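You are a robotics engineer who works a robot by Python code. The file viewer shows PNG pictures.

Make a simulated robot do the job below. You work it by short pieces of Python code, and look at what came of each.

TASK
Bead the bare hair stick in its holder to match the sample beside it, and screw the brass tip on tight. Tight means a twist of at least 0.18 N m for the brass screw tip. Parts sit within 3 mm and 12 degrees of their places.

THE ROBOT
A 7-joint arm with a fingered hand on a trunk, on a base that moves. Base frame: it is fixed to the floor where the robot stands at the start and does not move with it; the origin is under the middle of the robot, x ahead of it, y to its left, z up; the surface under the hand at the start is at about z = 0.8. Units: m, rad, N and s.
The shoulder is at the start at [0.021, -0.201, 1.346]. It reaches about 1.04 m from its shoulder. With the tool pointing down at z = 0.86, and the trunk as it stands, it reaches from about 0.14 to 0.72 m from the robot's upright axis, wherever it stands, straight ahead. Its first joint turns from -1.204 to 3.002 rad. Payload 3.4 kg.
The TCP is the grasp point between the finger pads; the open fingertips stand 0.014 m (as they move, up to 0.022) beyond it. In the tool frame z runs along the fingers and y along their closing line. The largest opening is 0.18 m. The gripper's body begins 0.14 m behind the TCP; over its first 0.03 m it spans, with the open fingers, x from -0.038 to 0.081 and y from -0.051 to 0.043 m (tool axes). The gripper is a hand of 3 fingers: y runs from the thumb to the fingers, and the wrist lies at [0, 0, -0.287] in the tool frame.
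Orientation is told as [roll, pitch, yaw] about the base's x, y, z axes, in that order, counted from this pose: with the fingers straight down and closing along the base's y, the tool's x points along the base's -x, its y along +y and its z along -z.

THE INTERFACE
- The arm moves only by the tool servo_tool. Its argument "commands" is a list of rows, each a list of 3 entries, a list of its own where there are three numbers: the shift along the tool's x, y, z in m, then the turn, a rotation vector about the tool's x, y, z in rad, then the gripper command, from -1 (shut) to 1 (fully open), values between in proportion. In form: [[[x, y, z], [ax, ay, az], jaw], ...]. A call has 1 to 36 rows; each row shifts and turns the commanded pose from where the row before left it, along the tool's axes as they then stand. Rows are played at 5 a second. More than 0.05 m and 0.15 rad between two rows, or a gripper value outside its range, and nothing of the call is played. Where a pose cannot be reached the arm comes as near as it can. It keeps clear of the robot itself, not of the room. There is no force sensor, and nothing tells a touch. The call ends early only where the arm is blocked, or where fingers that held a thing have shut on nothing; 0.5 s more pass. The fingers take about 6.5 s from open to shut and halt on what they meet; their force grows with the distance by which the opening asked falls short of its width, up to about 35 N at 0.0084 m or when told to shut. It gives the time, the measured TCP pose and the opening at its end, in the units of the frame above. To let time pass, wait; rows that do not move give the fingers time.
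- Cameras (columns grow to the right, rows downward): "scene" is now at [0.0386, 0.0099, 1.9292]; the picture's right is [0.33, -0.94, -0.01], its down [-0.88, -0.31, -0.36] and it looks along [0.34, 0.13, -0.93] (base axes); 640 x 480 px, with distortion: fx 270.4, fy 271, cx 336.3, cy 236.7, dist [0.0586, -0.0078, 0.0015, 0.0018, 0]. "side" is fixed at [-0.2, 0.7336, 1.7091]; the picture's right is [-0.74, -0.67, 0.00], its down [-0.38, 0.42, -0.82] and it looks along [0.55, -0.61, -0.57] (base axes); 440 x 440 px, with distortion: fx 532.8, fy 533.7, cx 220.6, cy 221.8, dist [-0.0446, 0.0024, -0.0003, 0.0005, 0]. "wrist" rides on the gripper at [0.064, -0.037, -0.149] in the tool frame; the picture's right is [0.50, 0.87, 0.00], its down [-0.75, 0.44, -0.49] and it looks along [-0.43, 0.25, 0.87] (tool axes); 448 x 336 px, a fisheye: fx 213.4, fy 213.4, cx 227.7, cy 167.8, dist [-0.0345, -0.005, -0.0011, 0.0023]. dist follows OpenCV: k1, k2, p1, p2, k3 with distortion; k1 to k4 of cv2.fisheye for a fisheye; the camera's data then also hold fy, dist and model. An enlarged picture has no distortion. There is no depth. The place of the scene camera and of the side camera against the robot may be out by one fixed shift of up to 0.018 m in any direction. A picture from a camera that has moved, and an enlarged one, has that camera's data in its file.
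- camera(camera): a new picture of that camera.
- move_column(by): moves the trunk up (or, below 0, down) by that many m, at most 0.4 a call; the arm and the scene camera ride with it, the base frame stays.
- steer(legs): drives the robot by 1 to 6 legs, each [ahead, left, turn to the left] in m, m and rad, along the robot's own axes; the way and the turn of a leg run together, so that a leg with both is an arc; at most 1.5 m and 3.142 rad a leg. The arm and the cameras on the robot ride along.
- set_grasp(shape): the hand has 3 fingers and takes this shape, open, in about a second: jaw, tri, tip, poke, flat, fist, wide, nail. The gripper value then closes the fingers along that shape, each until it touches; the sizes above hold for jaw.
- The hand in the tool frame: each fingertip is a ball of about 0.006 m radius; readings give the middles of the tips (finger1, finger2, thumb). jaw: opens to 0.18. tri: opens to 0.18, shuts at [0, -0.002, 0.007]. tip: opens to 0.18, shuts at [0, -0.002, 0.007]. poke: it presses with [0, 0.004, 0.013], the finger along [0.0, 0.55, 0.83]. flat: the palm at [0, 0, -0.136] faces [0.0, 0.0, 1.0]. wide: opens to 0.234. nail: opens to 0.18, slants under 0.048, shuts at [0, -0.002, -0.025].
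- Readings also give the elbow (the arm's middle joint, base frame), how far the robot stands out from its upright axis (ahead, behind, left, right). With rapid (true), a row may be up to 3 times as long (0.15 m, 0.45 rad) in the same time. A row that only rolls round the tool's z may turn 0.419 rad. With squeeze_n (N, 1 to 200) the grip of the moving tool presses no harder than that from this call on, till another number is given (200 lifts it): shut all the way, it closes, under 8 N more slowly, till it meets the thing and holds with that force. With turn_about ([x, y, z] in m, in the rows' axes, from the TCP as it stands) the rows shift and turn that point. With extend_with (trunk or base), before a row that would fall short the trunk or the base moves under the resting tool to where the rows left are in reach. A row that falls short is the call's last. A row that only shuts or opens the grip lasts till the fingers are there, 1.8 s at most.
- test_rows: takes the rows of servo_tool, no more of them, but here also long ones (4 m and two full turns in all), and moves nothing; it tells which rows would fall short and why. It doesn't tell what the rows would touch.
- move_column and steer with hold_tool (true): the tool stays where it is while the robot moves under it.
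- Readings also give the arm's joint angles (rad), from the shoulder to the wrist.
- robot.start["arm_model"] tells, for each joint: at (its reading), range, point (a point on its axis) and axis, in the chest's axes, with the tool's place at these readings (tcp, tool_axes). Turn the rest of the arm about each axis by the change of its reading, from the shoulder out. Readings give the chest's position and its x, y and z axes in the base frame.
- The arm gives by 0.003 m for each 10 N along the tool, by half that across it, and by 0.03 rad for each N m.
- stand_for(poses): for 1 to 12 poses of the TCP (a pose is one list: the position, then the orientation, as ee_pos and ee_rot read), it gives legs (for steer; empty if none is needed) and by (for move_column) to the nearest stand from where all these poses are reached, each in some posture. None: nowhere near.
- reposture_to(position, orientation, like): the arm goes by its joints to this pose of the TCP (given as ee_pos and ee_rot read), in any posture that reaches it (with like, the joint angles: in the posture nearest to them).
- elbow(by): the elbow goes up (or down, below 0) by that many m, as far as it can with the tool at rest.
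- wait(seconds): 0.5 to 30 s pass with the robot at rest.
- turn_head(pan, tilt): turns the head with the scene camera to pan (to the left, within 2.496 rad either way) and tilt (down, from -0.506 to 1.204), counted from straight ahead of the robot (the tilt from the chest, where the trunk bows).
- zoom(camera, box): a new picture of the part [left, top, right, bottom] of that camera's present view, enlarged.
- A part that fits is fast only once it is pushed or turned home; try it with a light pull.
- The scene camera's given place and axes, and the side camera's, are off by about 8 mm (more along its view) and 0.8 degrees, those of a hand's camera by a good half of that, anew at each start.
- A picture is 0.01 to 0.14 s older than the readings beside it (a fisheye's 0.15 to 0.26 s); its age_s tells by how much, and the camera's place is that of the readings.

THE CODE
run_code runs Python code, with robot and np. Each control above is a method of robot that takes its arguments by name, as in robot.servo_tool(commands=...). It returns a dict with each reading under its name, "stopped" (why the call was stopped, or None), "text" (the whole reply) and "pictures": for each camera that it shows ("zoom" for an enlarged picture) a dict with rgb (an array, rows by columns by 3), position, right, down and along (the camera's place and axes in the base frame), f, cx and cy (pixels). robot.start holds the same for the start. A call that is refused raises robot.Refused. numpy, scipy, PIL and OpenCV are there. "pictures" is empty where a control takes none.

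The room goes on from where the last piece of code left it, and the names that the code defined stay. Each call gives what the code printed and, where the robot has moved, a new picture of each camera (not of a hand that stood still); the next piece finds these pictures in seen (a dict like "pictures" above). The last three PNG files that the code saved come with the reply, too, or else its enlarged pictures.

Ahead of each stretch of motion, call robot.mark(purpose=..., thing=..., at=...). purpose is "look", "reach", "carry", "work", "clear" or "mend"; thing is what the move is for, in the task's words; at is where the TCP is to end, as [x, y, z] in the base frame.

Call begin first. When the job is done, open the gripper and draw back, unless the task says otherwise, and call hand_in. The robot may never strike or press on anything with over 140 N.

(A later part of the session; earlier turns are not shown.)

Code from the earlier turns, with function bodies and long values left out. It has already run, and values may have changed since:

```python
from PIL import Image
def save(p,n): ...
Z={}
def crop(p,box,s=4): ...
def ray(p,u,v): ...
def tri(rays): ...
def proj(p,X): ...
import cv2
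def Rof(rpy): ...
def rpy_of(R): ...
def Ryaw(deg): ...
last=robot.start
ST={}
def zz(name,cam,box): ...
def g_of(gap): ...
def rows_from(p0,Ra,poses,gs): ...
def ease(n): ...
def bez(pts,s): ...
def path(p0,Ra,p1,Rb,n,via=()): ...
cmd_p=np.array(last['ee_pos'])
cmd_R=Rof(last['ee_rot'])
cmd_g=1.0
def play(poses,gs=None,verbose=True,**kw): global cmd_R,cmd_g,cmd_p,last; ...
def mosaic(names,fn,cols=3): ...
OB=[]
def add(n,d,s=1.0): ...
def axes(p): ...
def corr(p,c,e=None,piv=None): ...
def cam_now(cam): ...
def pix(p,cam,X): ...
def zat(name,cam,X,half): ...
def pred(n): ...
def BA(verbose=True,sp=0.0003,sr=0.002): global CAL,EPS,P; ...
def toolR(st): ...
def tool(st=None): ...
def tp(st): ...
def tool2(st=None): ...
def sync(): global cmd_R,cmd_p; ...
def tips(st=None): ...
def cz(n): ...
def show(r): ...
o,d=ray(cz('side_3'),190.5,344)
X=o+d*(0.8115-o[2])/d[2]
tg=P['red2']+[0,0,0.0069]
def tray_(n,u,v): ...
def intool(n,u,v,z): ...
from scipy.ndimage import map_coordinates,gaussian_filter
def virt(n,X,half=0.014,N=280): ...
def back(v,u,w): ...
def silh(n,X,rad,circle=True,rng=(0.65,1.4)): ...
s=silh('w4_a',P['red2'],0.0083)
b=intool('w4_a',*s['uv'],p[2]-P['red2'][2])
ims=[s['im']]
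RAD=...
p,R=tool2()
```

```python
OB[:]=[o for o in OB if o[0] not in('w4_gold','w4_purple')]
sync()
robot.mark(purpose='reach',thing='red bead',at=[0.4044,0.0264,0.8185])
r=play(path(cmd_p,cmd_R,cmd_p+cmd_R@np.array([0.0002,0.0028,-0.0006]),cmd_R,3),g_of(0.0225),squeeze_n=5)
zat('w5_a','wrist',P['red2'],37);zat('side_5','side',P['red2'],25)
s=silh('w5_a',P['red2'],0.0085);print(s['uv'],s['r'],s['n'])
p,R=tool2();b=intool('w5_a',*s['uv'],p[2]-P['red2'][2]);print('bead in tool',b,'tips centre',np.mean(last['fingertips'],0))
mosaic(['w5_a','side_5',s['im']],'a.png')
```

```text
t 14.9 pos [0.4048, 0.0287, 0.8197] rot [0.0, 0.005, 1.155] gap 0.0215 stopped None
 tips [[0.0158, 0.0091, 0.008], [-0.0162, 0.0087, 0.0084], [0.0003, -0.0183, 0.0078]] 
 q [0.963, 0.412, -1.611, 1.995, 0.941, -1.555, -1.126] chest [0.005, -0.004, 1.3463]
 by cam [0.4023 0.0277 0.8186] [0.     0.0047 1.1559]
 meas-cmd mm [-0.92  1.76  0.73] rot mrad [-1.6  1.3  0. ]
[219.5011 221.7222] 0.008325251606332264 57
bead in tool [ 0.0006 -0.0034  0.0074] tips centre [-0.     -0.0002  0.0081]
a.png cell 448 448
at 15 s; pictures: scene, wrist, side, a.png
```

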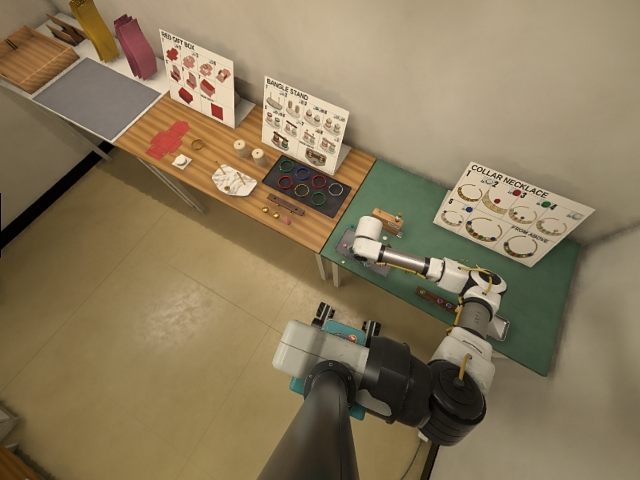

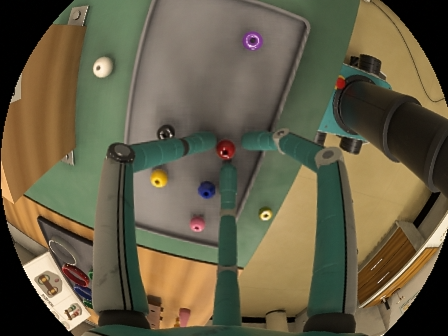

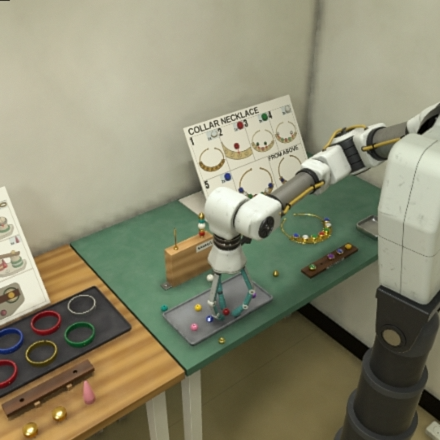

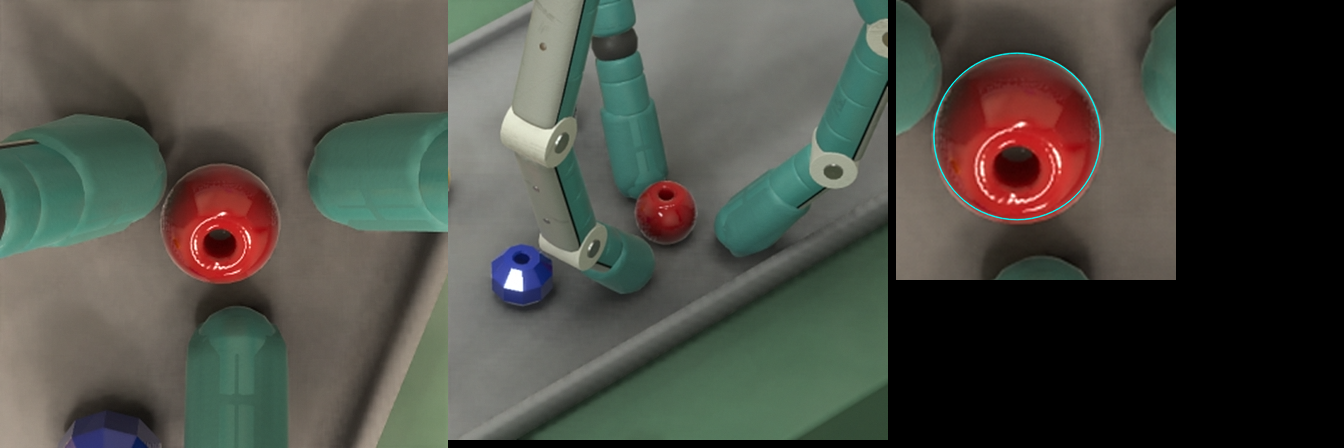

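```python
zat('w5_b','wrist',P['red2'],37);zat('side_5b','side',P['red2'],25);zat('scene_5','scene',P['red2'],25)
print(Z['w5_a']['position'],Z['w5_b']['position'],Z['w5_b']['along'],Z['w5_a']['along'],Z['w5_a']['age_s'],Z['w5_b']['age_s'])
for n in ['side_3b','side_4','side_5','side_5b']:
    s=silh(n,P['red2'],0.0085);o,d=ray(cz(n),*s['uv']);print(n,s['uv'],s['r'],s['n'],o+d*(0.8118-o[2])/d[2])
s=silh('w5_b',P['red2'],0.0085);print(s['uv'],intool('w5_b',*s['uv'],0.0074))
for k in ['white','yellow','pink']:
    zat('w5_'+k,'wrist',P[k],37);t=silh('w5_'+k,P[k],RAD[k]);print(k,t['uv']-proj(cz('w5_'+k),P[k]),t['r'],t['n'])
mosaic(['w5_b','side_5b','scene_5'],'a.png')
mosaic([crop(Z['side_4'],(100,100,380,320),3),crop(Z['side_5b'],(100,100,380,320),3)],'b.png')
```

```text
[ 0.4107 -0.0454  0.9675] [ 0.4107 -0.0454  0.9675] [-0.0551  0.4858 -0.8724] [-0.0551  0.4858 -0.8724] 0.219 0.219
side_3b [217.9695 220.1609] 0.008407132060734112 63 [0.4046 0.0266 0.8118]
side_4 [219.2853 218.477 ] 0.008056621490794958 53 [0.4048 0.0263 0.8118]
side_5 [217.3865 211.5764] 0.008021353153632938 47 [0.4069 0.0247 0.8118]
side_5b [216.859  212.9535] 0.00836354450135627 48 [0.4067 0.0252 0.8118]
[221.3168 223.2061] [ 0.0005 -0.0031  0.0074]
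white [1.5745 6.067 ] 0.009503993636076962 90
yellow [2.7199 9.2572] 0.008483867351223601 89
pink [2.659 7.853] 0.00848685916254529 73
a.png cell 640 480
b.png cell 840 660
at 15 s; pictures: a.png, b.png
```

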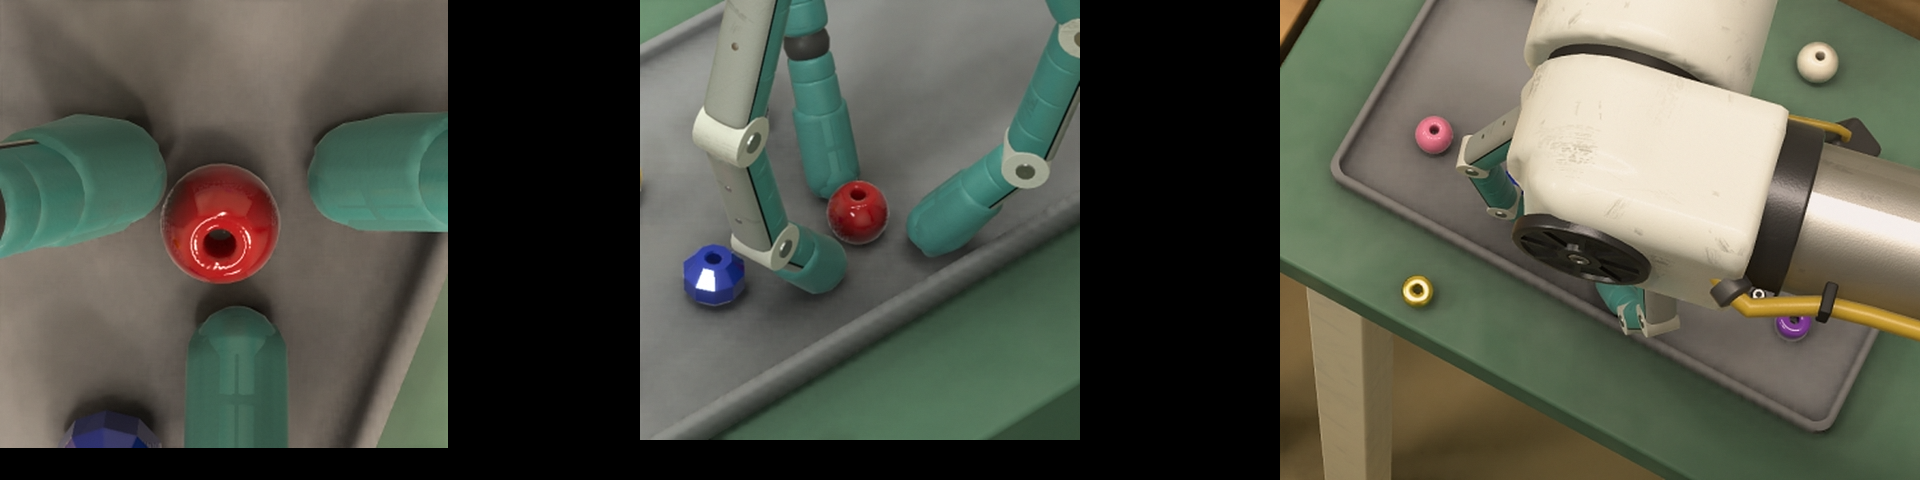

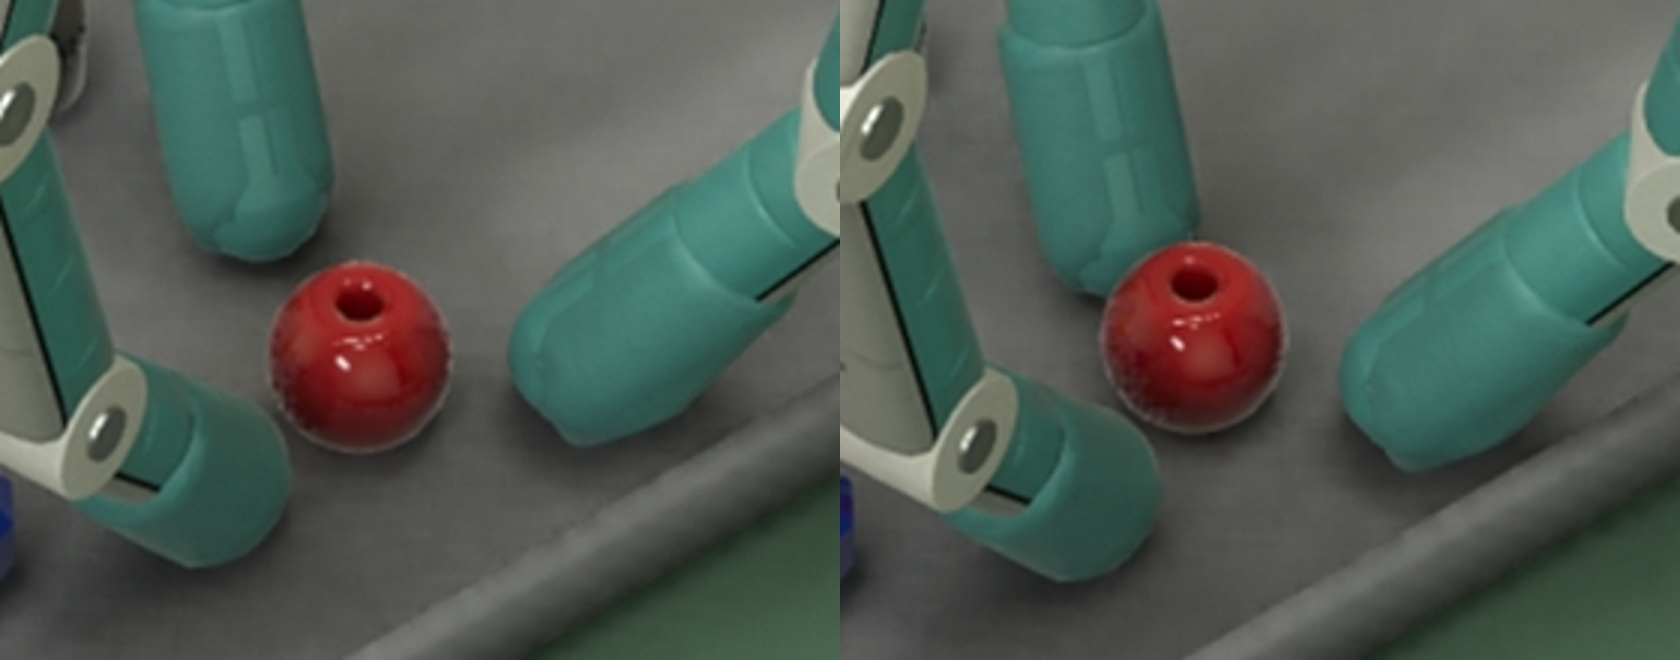

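```python
sync()
robot.mark(purpose='reach',thing='red bead',at=[0.4066,0.0252,0.819])
ps=path(cmd_p,cmd_R,cmd_p+cmd_R@np.array([0.0005,-0.0026,0.0]),cmd_R,2)
ps+= [ps[-1]]*4
r=play(ps,[cmd_g]*3+[-1]*3,squeeze_n=5)
def held(tag,rad,z=None,circle=True):
    p,R=tool2();tc=np.mean(last['fingertips'],0);X=p+R@tc
    zat('w'+tag,'wrist',X,37);zat('side'+tag,'side',X,25);zat('scene'+tag,'scene',X,20)
    s=silh('w'+tag,X,rad,circle);b=intool('w'+tag,*s['uv'],tc[2] if z is None else z)
    print('uv',s['uv'],'r',s['r'],s['n'],'bead in tool',b,'tips centre',tc)
    return s
s=held('6',0.0085)
mosaic(['w6','side6',s['im']],'a.png')
```

```text
t 16.7 pos [0.406, 0.0265, 0.8194] rot [0.0, 0.005, 1.155] gap 0.0154 stopped None
 tips [[0.0113, 0.0059, 0.0064], [-0.0113, 0.0075, 0.0069], [-0.0002, -0.0118, 0.006]] 
 q [0.965, 0.415, -1.609, 1.99, 0.942, -1.553, -1.133] chest [0.005, -0.0041, 1.3463]
 by cam [0.4072 0.0253 0.8197] [-0.0025  0.004   1.155 ]
 meas-cmd mm [ 0.85 -0.77  0.37] rot mrad [-0.2 -1.3 -0.4]
uv [219.3809 224.9403] r 0.00853498073532762 55 bead in tool [-0.0002  0.0006  0.0064] tips centre [-0.0001  0.0005  0.0064]
a.png cell 448 448
at 17 s; pictures: scene, wrist, side, a.png
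```

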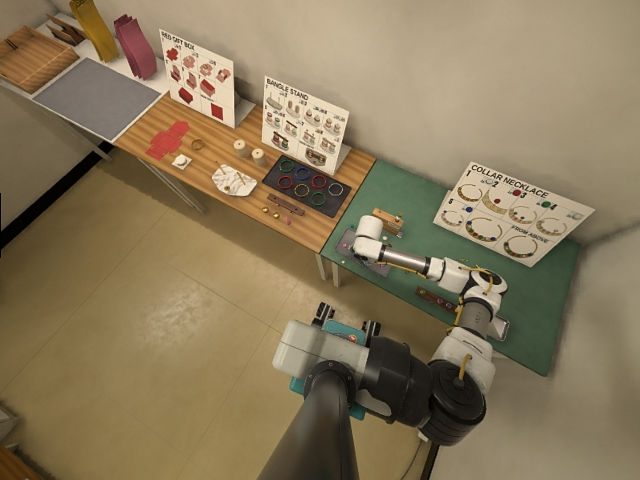

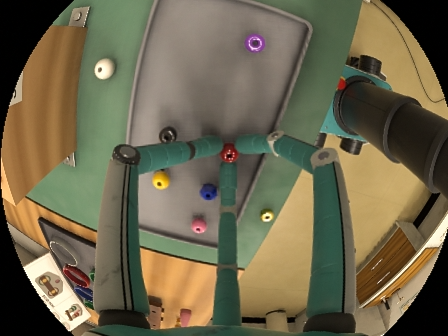

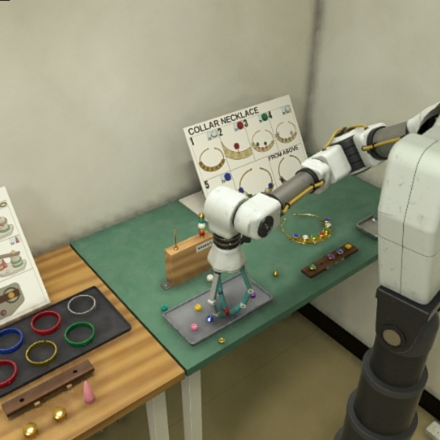

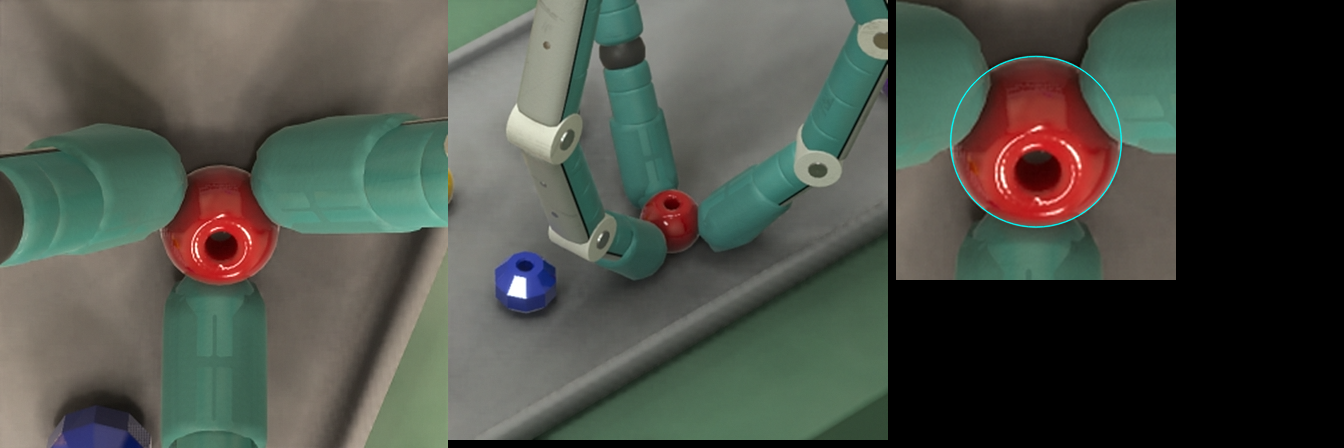

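```python
sync()
S=P['stick_top'].copy();Rg=cmd_R.copy()
bt=np.array([-0.0006,0.0008,0.0077])
tg=S+[0,0,0.024]-Rg@bt
robot.mark(purpose='carry',thing='red bead',at=[float(S[0]),float(S[1]),0.926])
r=play(path(cmd_p,cmd_R,tg,Rg,22,via=[cmd_p+[0,0,0.08],[cmd_p[0]+0.02,cmd_p[1],1.04],tg+[-0.03,0,0.035]]))
s=held('7',0.0085,0.0077)
zat('w7s','wrist',S,37);zat('side7s','side',S,25);zat('scene7s','scene',S,16)
mosaic(['w7s','side7s',s['im']],'a.png');mosaic(['scene7s'],'b.png')
for n in ['w7s','side7s','scene7s']: pred(n)
```

```text
t 21.5 pos [0.5814, 0.0133, 0.9995] rot [-0.003, -0.001, 1.156] gap 0.0144 stopped None
 tips [[0.0115, 0.0078, 0.0075], [-0.012, 0.0071, 0.0069], [-0.0001, -0.0121, 0.0066]] 
 q [1.332, 0.333, -1.41, 1.658, 1.342, -1.67, -1.431] chest [0.0059, -0.0035, 1.3463]
 by cam [0.5794 0.0126 0.9988] [-0.0031  0.0013  1.1553]
 meas-cmd mm [-1.83 -1.68 -0.24] rot mrad [ 3.3 -3.4  0.7]
uv [228.3556 226.3761] r 0.00841027283945522 53 bead in tool [-0.0008  0.0009  0.0077] tips centre [-0.0002  0.0009  0.007 ]
a.png cell 448 448
b.png cell 640 480
w7s f 1237.9 {'collar': (234.4, 118.0), 'h_bl': (137.1, 202.4), 'h_fl': (269.2, 238.0), 'stick_top': (231.1, 228.1), 'teal': (370.4, 337.7), 'F0': (328.7, 237.9), 'F1': (240.4, 363.2), 'F2': (165.9, 239.7)}
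side7s f 4681.5 {'collar': (229.5, 390.3), 'h_bl': (127.9, 408.5), 'stick_top': (220.2, 220.3), 'F0': (276.4, 151.6), 'F1': (193.5, 168.6), 'F2': (210.5, 120.4)}
scene7s f 4070.9 {'collar': (290.2, 339.3), 'h_bl': (232.0, 266.0), 'h_fl': (185.5, 348.8), 'sample_top': (608.4, 349.0), 'stick_top': (320.1, 240.2), 'F0': (356.0, 250.6), 'F1': (288.1, 192.5), 'F2': (371.4, 171.7)}
at 22 s; pictures: scene, wrist, side, a.png, b.png
```

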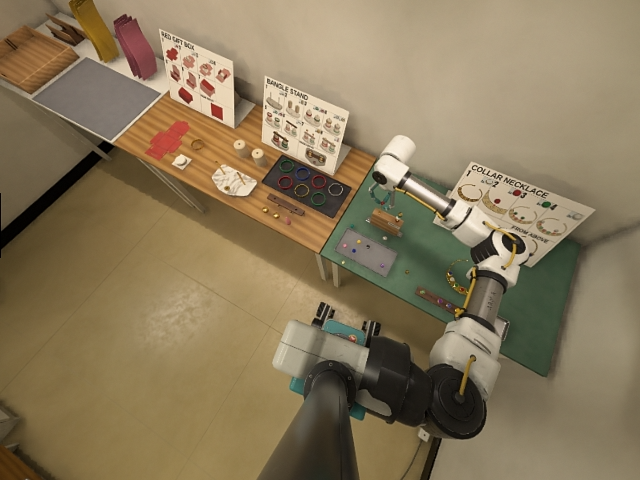

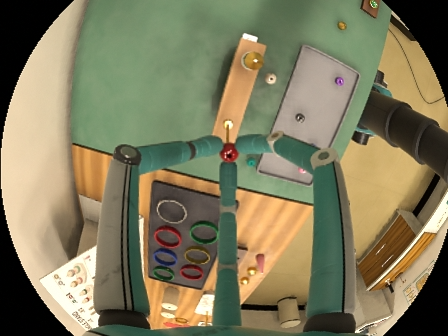

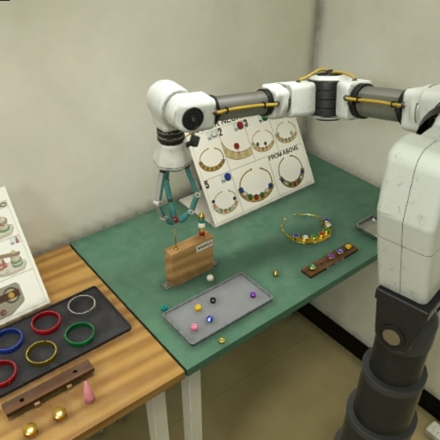

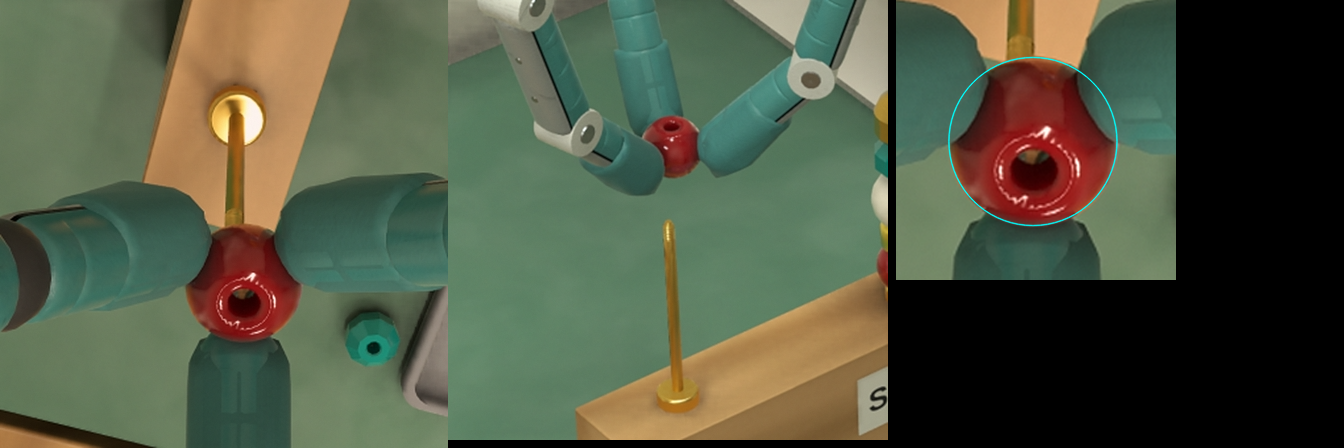

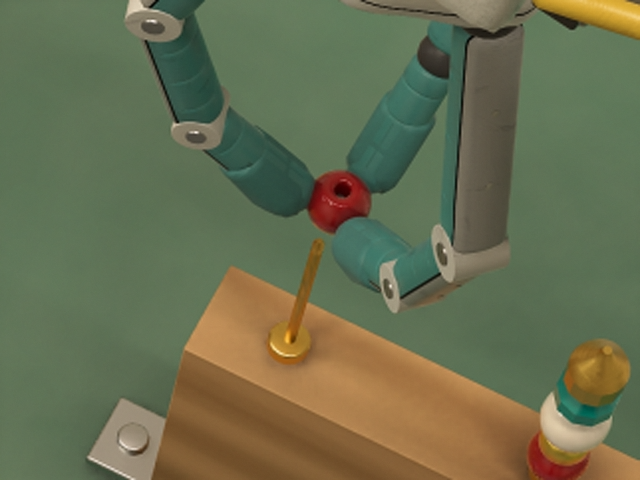

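```python
def grid(n,X,half=0.03,N=600,extra=()):
    v=virt(n,X,half,N);im=v['rgb'].copy()
    for z in np.arange(0.905,1.02,0.003):
        u=proj(v,[S[0],S[1],z]);cv2.circle(im,(int(u[0]*16),int(u[1]*16)),12,(0,0,255),-1,cv2.LINE_AA,4)
    for E in extra:
        u=proj(v,E);cv2.drawMarker(im,(int(round(u[0])),int(round(u[1]))),(0,255,255),cv2.MARKER_CROSS,9,1)
    return v,Image.fromarray(im)
def stickline(n,z0,z1):
    # lateral offset (m) of the seen stick from the predicted axis, per height
    c=cz(n);out=[]
    lab=cv2.cvtColor(np.asarray(Z[n]['rgb']).astype('uint8'),cv2.COLOR_RGB2LAB).astype(float)
    d=S-c['position'];lat=np.cross(d,[0,0,1.]);lat/=np.linalg.norm(lat)
    ts=np.arange(-0.005,0.005,0.00005)
    for z in np.arange(z0,z1,0.004):
        pr=0
        for dz in np.linspace(-0.002,0.002,7):
            uv=np.array([proj(c,np.array([S[0],S[1],z+dz])+lat*t) for t in ts])
            pr=pr+np.stack([map_coordinates(lab[...,k],[uv[:,1],uv[:,0]],order=3,mode='nearest',prefilter=False) for k in range(3)],-1)/7
        g=np.linalg.norm(np.gradient(pr,axis=0)*[0.6,1.5,1.5],axis=1);w=60
        sc=np.sqrt(g[:-w]*g[w:]);j=sc.argmax();out.append((z,ts[j]+w/2*0.00005))
    return lat,np.array(out)
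p,R=tool2();Xb=p+R@bt;ims=[];rays=[]
for n in ['w7s','side7s','scene7s']:
    lat,o=stickline(n,0.925,0.96);print(n,lat,np.round(o[:,1]*1000,2))
    s=silh(n,Xb,0.0085);a,d=ray(cz(n),*s['uv']);rays.append((a,d));X=a+d*((Xb-a)@d)
    print('  bead lateral',(X-S)@lat*1000,'r',s['r'],s['n'],s['uv'],'rel',((X-S)@lat-np.median(o[:,1]))*1000);ims.append(s['im'])
print(tri(rays),Xb)
mosaic([grid(n,S+[0,0,0.005])[1] for n in ['w7s','side7s','scene7s']],'a.png');mosaic(ims,'b.png')
```

```text
w7s [ 0.9965  0.0834 -0.    ] [-0.35 -0.4  -0.4  -0.4  -0.4  -0.4  -0.4  -0.4  -0.4 ]
  bead lateral -1.9635386103235686 r 0.008422053367430578 56 [242.9231 283.068 ] rel -1.5635386103235496
side7s [-0.6713 -0.7412  0.    ] [-0.05 -0.05 -0.1  -0.1  -0.1  -0.1  -0.05 -0.1  -0.1 ]
  bead lateral 2.01575645126347 r 0.008379413939903256 46 [223.3286 146.5372] rel 2.1157564512634903
scene7s [ 0.0259 -0.9997  0.    ] [-0.25 -0.25 -0.25 -0.2  -0.2  -0.2  -0.2  -0.2  -0.2 ]
  bead lateral 1.6393805080168447 r 0.008175524793395911 57 [338.113  201.9559] rel 1.8393805080168648
(array([0.5802, 0.0138, 0.9922]), [np.float64(0.00028873395939116883), np.float64(0.0002286131896232664), np.float64(0.0001538702777819518)]) [0.5799 0.0138 0.9914]
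a.png cell 600 600
b.png cell 280 280
at 22 s; pictures: a.png, b.png
```

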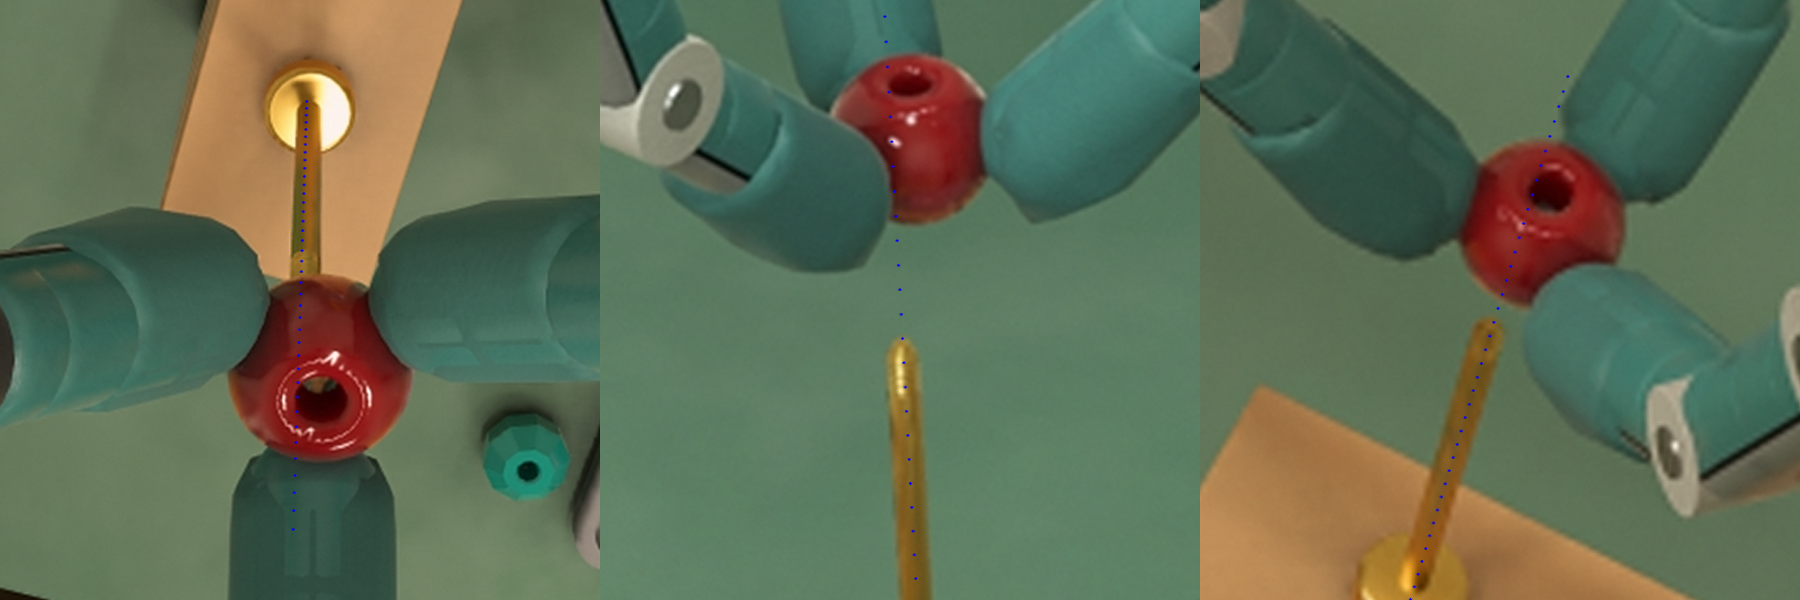

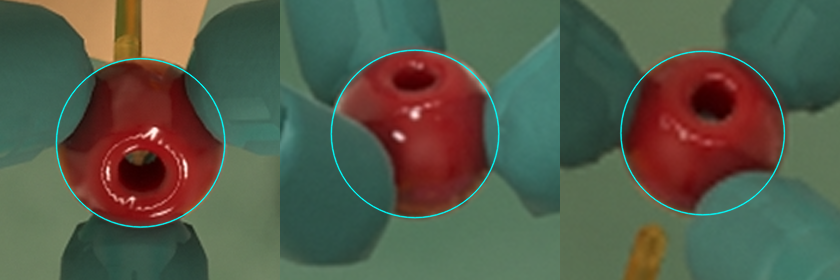

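```python
def measure(tag,rad,circle=True,z0=0.925,z1=0.95,zw=None,use=(0,1,2)):
    global OFF
    p,R=tool2();Xb=p+R@bt;ims=[];rays=[];A=[];b=[]
    ns=['w'+tag,'side'+tag,'scene'+tag]
    zat(ns[0],'wrist',Xb-[0,0,0.015],37);zat(ns[1],'side',S,25);zat(ns[2],'scene',S,16)
    for i,n in enumerate(ns):
        lat,o=stickline(n,z0,min(z1,Xb[2]-0.027) if i==0 else z1)
        s=silh(n,Xb,rad,circle)
        if s is None or len(o)==0: continue
        a,d=ray(cz(n),*s['uv']);rays.append((a,d));X=a+d*((Xb-a)@d)
        rel=(X-S)@lat-np.median(o[:,1])
        print(n,lat[:2],'stick',np.round(o[:,1]*1000,2),'r %.2f n %d rel %.2f'%(s['r']*1000,s['n'],rel*1000));ims.append(s['im'])
        if i in use: A.append(lat[:2]);b.append(rel)
    OFF=np.append(np.linalg.lstsq(np.array(A),np.array(b),rcond=None)[0],0)
    print('offset mm',OFF*1000,'res',(np.array(A)@OFF[:2]-b)*1000,'tri',tri(rays)[0],'by arm',Xb)
    mosaic([grid(n,S,0.025)[1] for n in ns],'a.png');mosaic(ims,'b.png')
sync()
r=play(path(cmd_p,cmd_R,cmd_p+[0.00135,0.0018,-0.014],cmd_R,4))
measure('8',0.0085)
```

```text
t 22.9 pos [0.5841, 0.0149, 0.9844] rot [-0.005, -0.001, 1.156] gap 0.0144 stopped None
 tips [[0.0115, 0.0078, 0.0075], [-0.012, 0.0071, 0.0069], [-0.0001, -0.0121, 0.0066]] 
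 q [1.314, 0.326, -1.422, 1.637, 1.321, -1.649, -1.443] chest [0.0059, -0.0034, 1.3463]
 by cam [0.5831 0.0134 0.9826] [-0.004   0.0005  1.1551]
 meas-cmd mm [ 1.85 -0.57 -1.64] rot mrad [-0.2 -1.5 -0.1]
w8 [0.9923 0.1236] stick [-0.45 -0.45 -0.5  -0.5  -0.5  -0.55] r 8.43 n 53 rel 1.92
side8 [-0.6713 -0.7412] stick [-0.05 -0.05 -0.1  -0.05 -0.1  -0.1  -0.05] r 8.37 n 42 rel -0.53
scene8 [ 0.0257 -0.9997] stick [-0.25 -0.2  -0.2  -0.2  -0.2  -0.15 -0.2 ] r 8.16 n 55 rel 1.34
offset mm [ 2.1242 -1.2622  0.    ] res [ 0.027   0.0389 -0.0255] tri [0.5833 0.0145 0.9771] by arm [0.5831 0.015  0.9758]
a.png cell 600 600
b.png cell 280 280
at 23 s; pictures: scene, wrist, side, a.png, b.png
```

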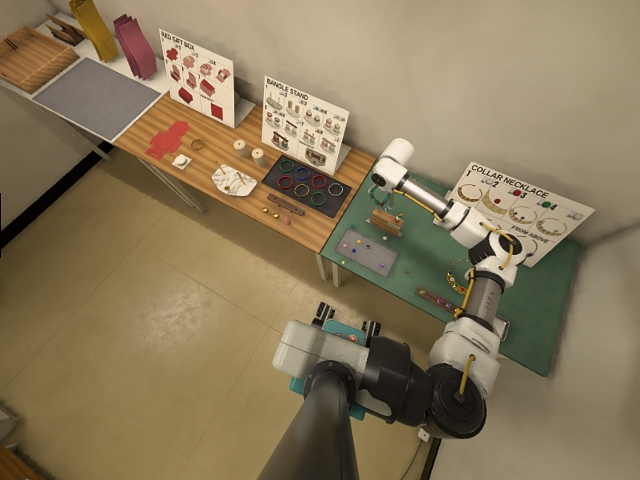

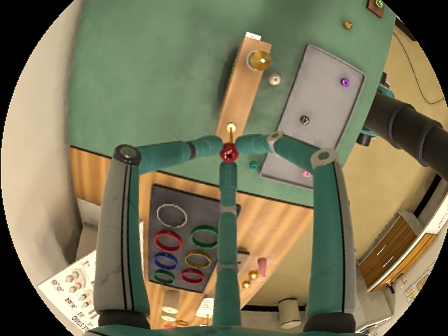

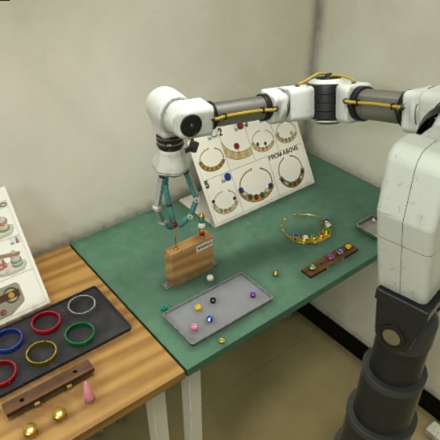

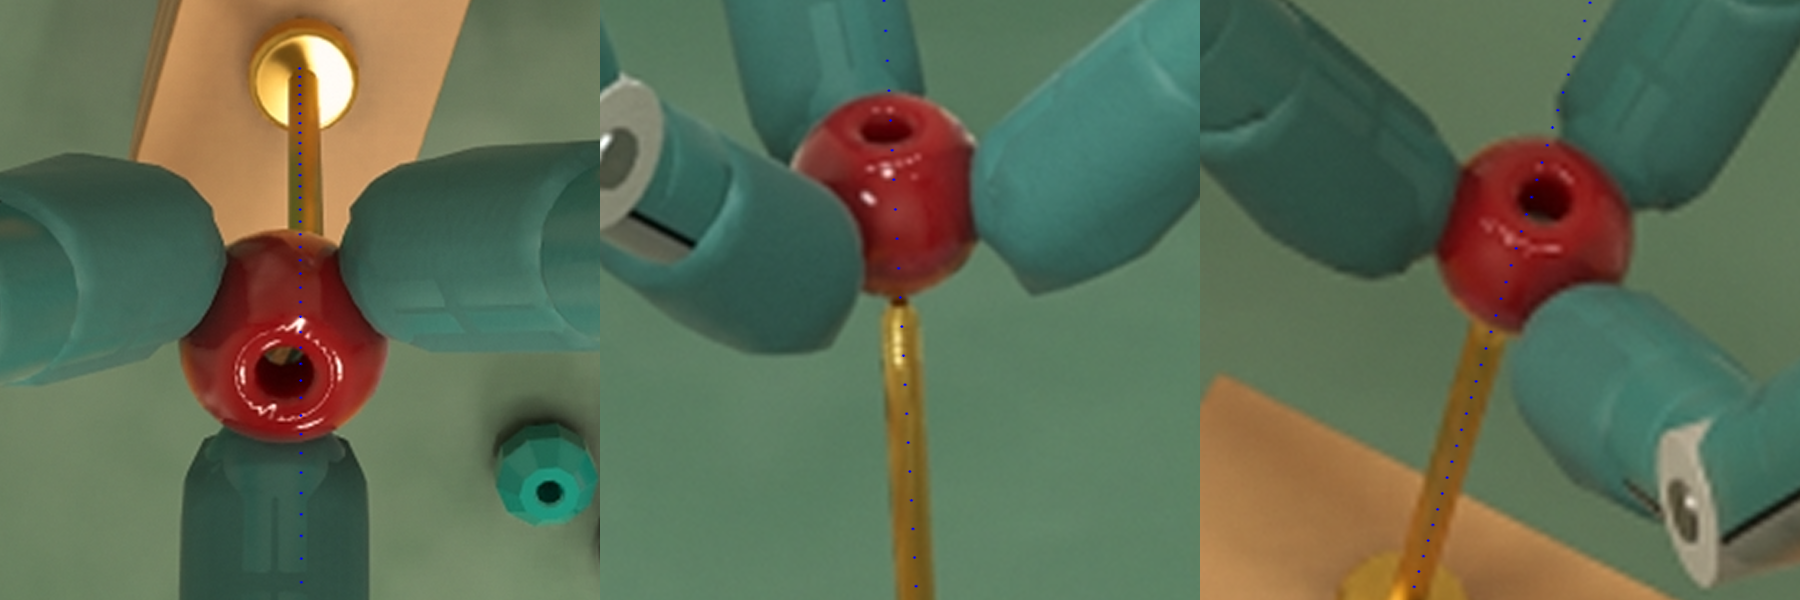

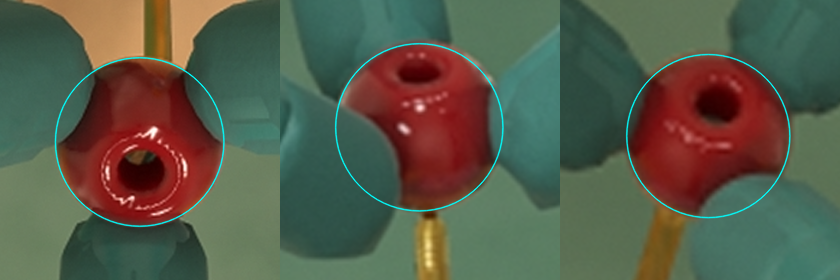

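```python
sync()
r=play(path(cmd_p,cmd_R,cmd_p-OFF,cmd_R,2))
measure('9',0.0085)
```

```text
t 23.6 pos [0.5817, 0.0154, 0.9841] rot [-0.005, -0.001, 1.156] gap 0.0144 stopped None
 tips [[0.0115, 0.0078, 0.0075], [-0.012, 0.0071, 0.0069], [-0.0001, -0.0121, 0.0066]] 
 q [1.312, 0.326, -1.422, 1.646, 1.321, -1.653, -1.436] chest [0.0059, -0.0034, 1.3463]
 by cam [0.5804 0.0143 0.9841] [-0.0038  0.0009  1.156 ]
 meas-cmd mm [-0.43 -0.58  0.59] rot mrad [-0.1  0.2  0.4]
w9 [0.9958 0.0916] stick [-0.85 -0.85 -0.9  -0.95 -0.95 -0.95 -0.95] r 8.40 n 52 rel -0.12
side9 [-0.6713 -0.7412] stick [-0.05 -0.05 -0.05 -0.05 -0.1  -0.1  -0.05] r 8.35 n 43 rel 0.06
scene9 [ 0.0257 -0.9997] stick [-0.25 -0.25 -0.25 -0.2  -0.2  -0.2  -0.25] r 8.16 n 55 rel -0.28
offset mm [-0.2009  0.2127  0.    ] res [-0.0588 -0.085   0.0576] tri [0.5809 0.0159 0.977 ] by arm [0.5806 0.0157 0.9764]
a.png cell 600 600
b.png cell 280 280
at 24 s; pictures: scene, wrist, side, a.png, b.png
```

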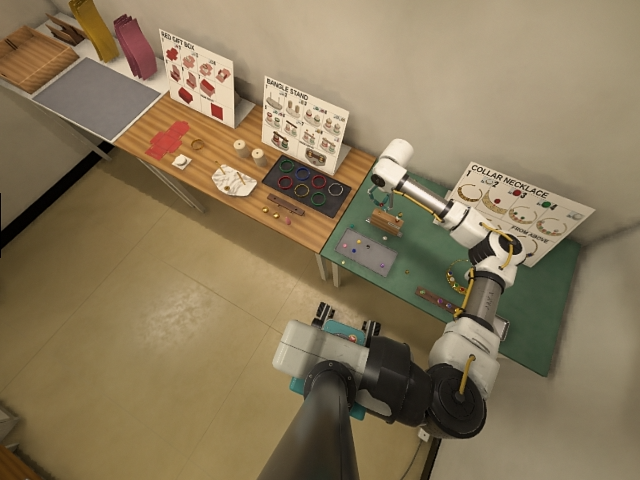

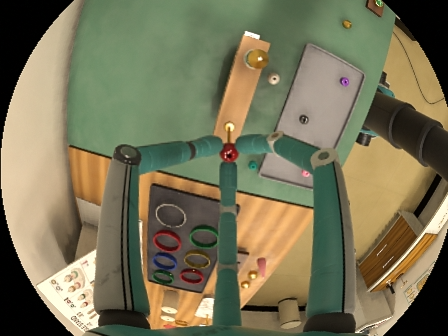

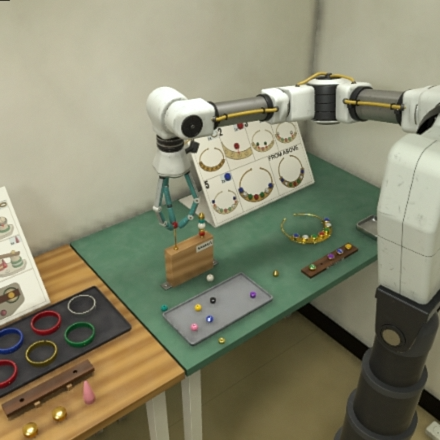

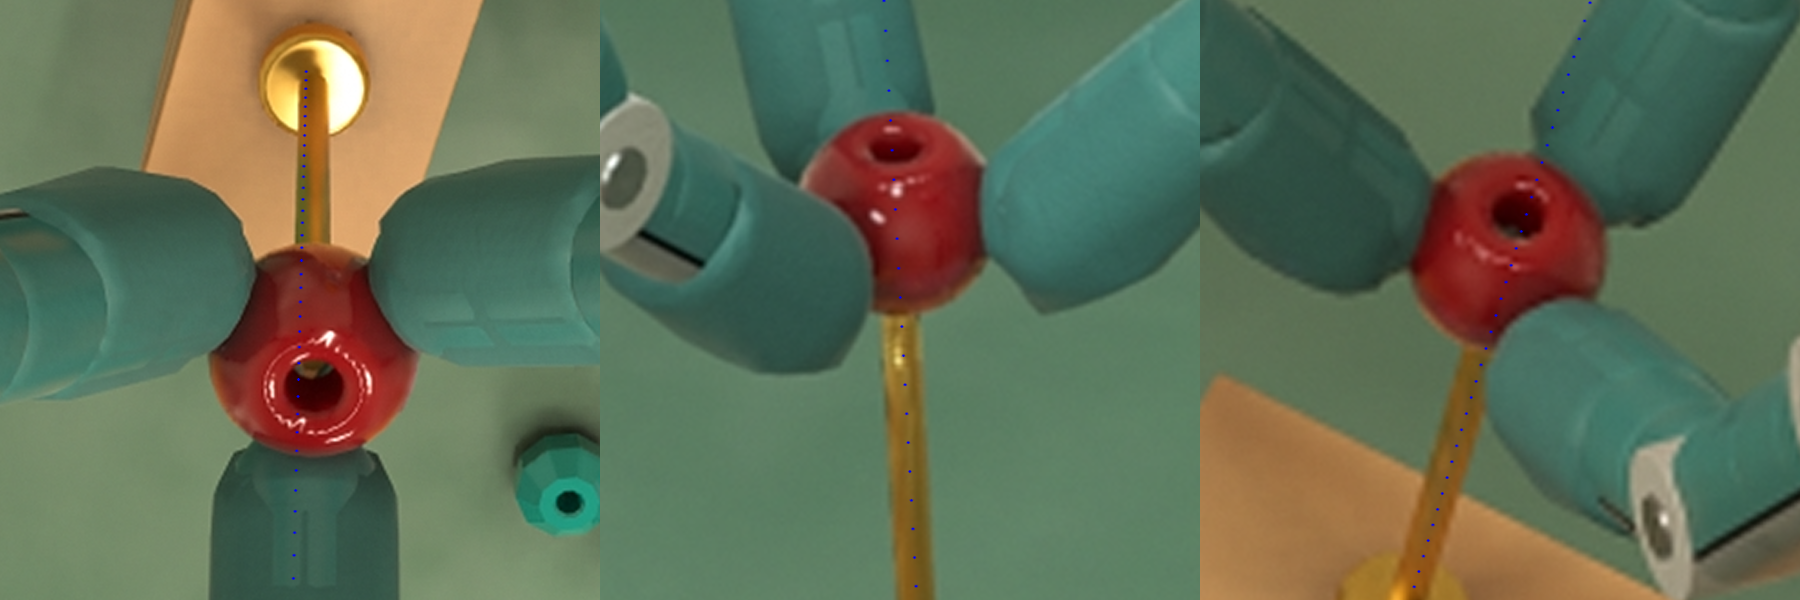

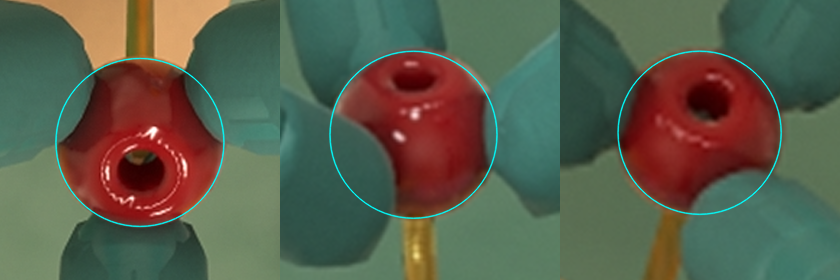

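```python
sync()
r=play(path(cmd_p,cmd_R,cmd_p+[0,0,-0.008],cmd_R,4))
measure('10',0.0085,z1=0.942)
```

```text
t 24.7 pos [0.5807, 0.0156, 0.9771] rot [-0.003, -0.001, 1.156] gap 0.0144 stopped None
 tips [[0.0111, 0.0068, 0.0082], [-0.012, 0.0071, 0.0069], [-0.0001, -0.0121, 0.0066]] 
 q [1.302, 0.326, -1.428, 1.644, 1.311, -1.642, -1.436] chest [0.0059, -0.0034, 1.3463]
 by cam [0.5792 0.0146 0.977 ] [-0.0031  0.0012  1.1559]
 meas-cmd mm [-1.11  0.25  0.95] rot mrad [ 0.4  1.3 -0. ]
w10 [0.9968 0.0798] stick [-1.1  -1.15 -1.2  -1.2  -1.2 ] r 8.43 n 52 rel -0.98
side10 [-0.6713 -0.7412] stick [0.3  0.25 0.3  0.3  0.35] r 8.28 n 50 rel 0.55
scene10 [ 0.0257 -0.9997] stick [-0.3  -0.3  -0.3  -0.25 -0.35] r 8.11 n 53 rel -0.14
offset mm [-0.9799  0.1238  0.    ] res [ 0.011   0.0159 -0.0109] tri [0.5797 0.0158 0.9703] by arm [0.5795 0.0159 0.9694]
a.png cell 600 600
b.png cell 280 280
at 25 s; pictures: scene, wrist, side, a.png, b.png
```

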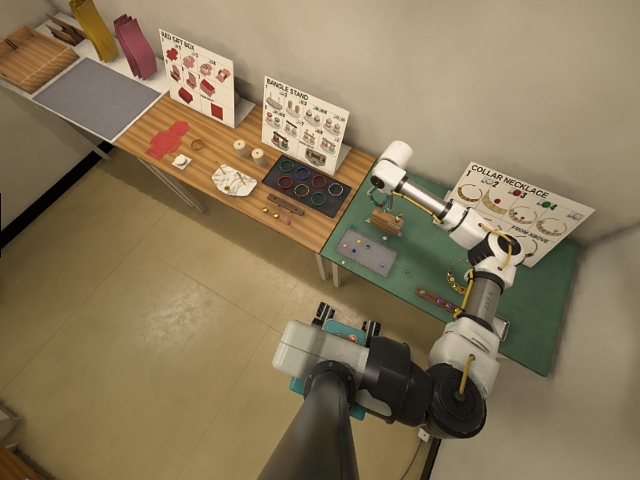

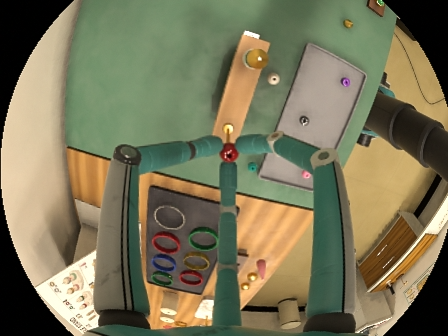

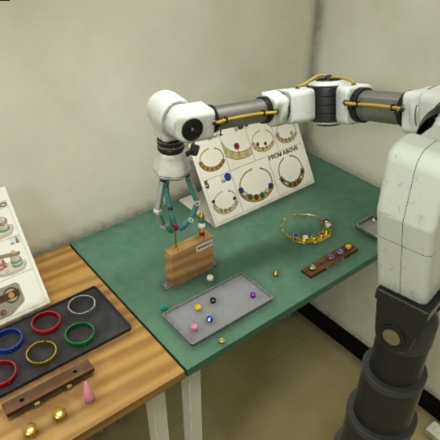

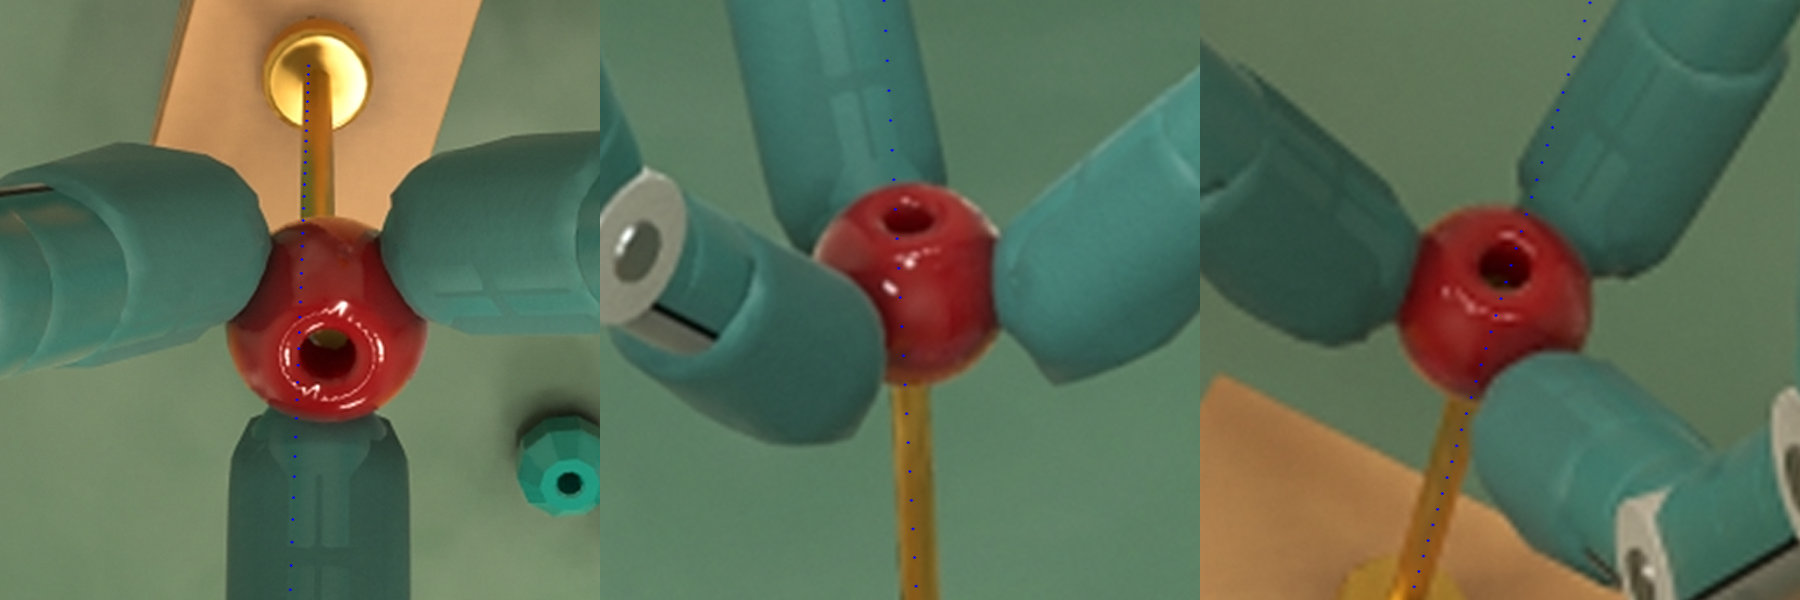

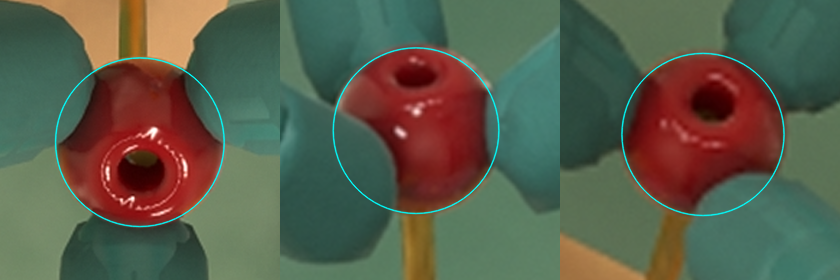

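```python
sync()
c0=cmd_p+[0.0012,-0.0001,0]
ps=[(c0+[0,0,-0.002],cmd_R)]+[(c0+[0,0,-z],cmd_R) for z in [0.005,0.009,0.014,0.02,0.027,0.034,0.04,0.045,0.0485,0.05]]
r=play(ps)
s=held('11',0.0085,0.0077)
mosaic(['w11','side11','scene11'],'a.png')
zat('side11s','side',S,25);zat('scene11s','scene',S,16)
for n in ['side11s','scene11s']: print(stickline(n,0.94,0.962)[1][:,1]*1000)
```

```text
t 27.3 pos [0.5838, 0.0161, 0.9265] rot [-0.003, -0.001, 1.156] gap 0.0144 stopped None
 tips [[0.0111, 0.0068, 0.0082], [-0.012, 0.0071, 0.0069], [-0.0001, -0.0121, 0.0066]] 
 q [1.239, 0.314, -1.468, 1.59, 1.244, -1.574, -1.466] chest [0.0059, -0.0034, 1.3463]
 by cam [0.5819 0.015  0.9261] [-0.002   0.0003  1.1555]
 meas-cmd mm [ 1.72  0.59 -0.76] rot mrad [ 0.6  0.3 -0.2]
uv [231.9915 227.6335] r 0.008330678355971064 36 bead in tool [-0.0008  0.001   0.0077] tips centre [-0.0003  0.0006  0.0072]
a.png cell 640 480
[-0.65 -0.6  -0.65 -0.65 -0.6  -0.7 ]
[-0.55 -0.55 -0.55 -0.55 -0.5  -0.55]
at 27 s; pictures: scene, wrist, side, a.png
```

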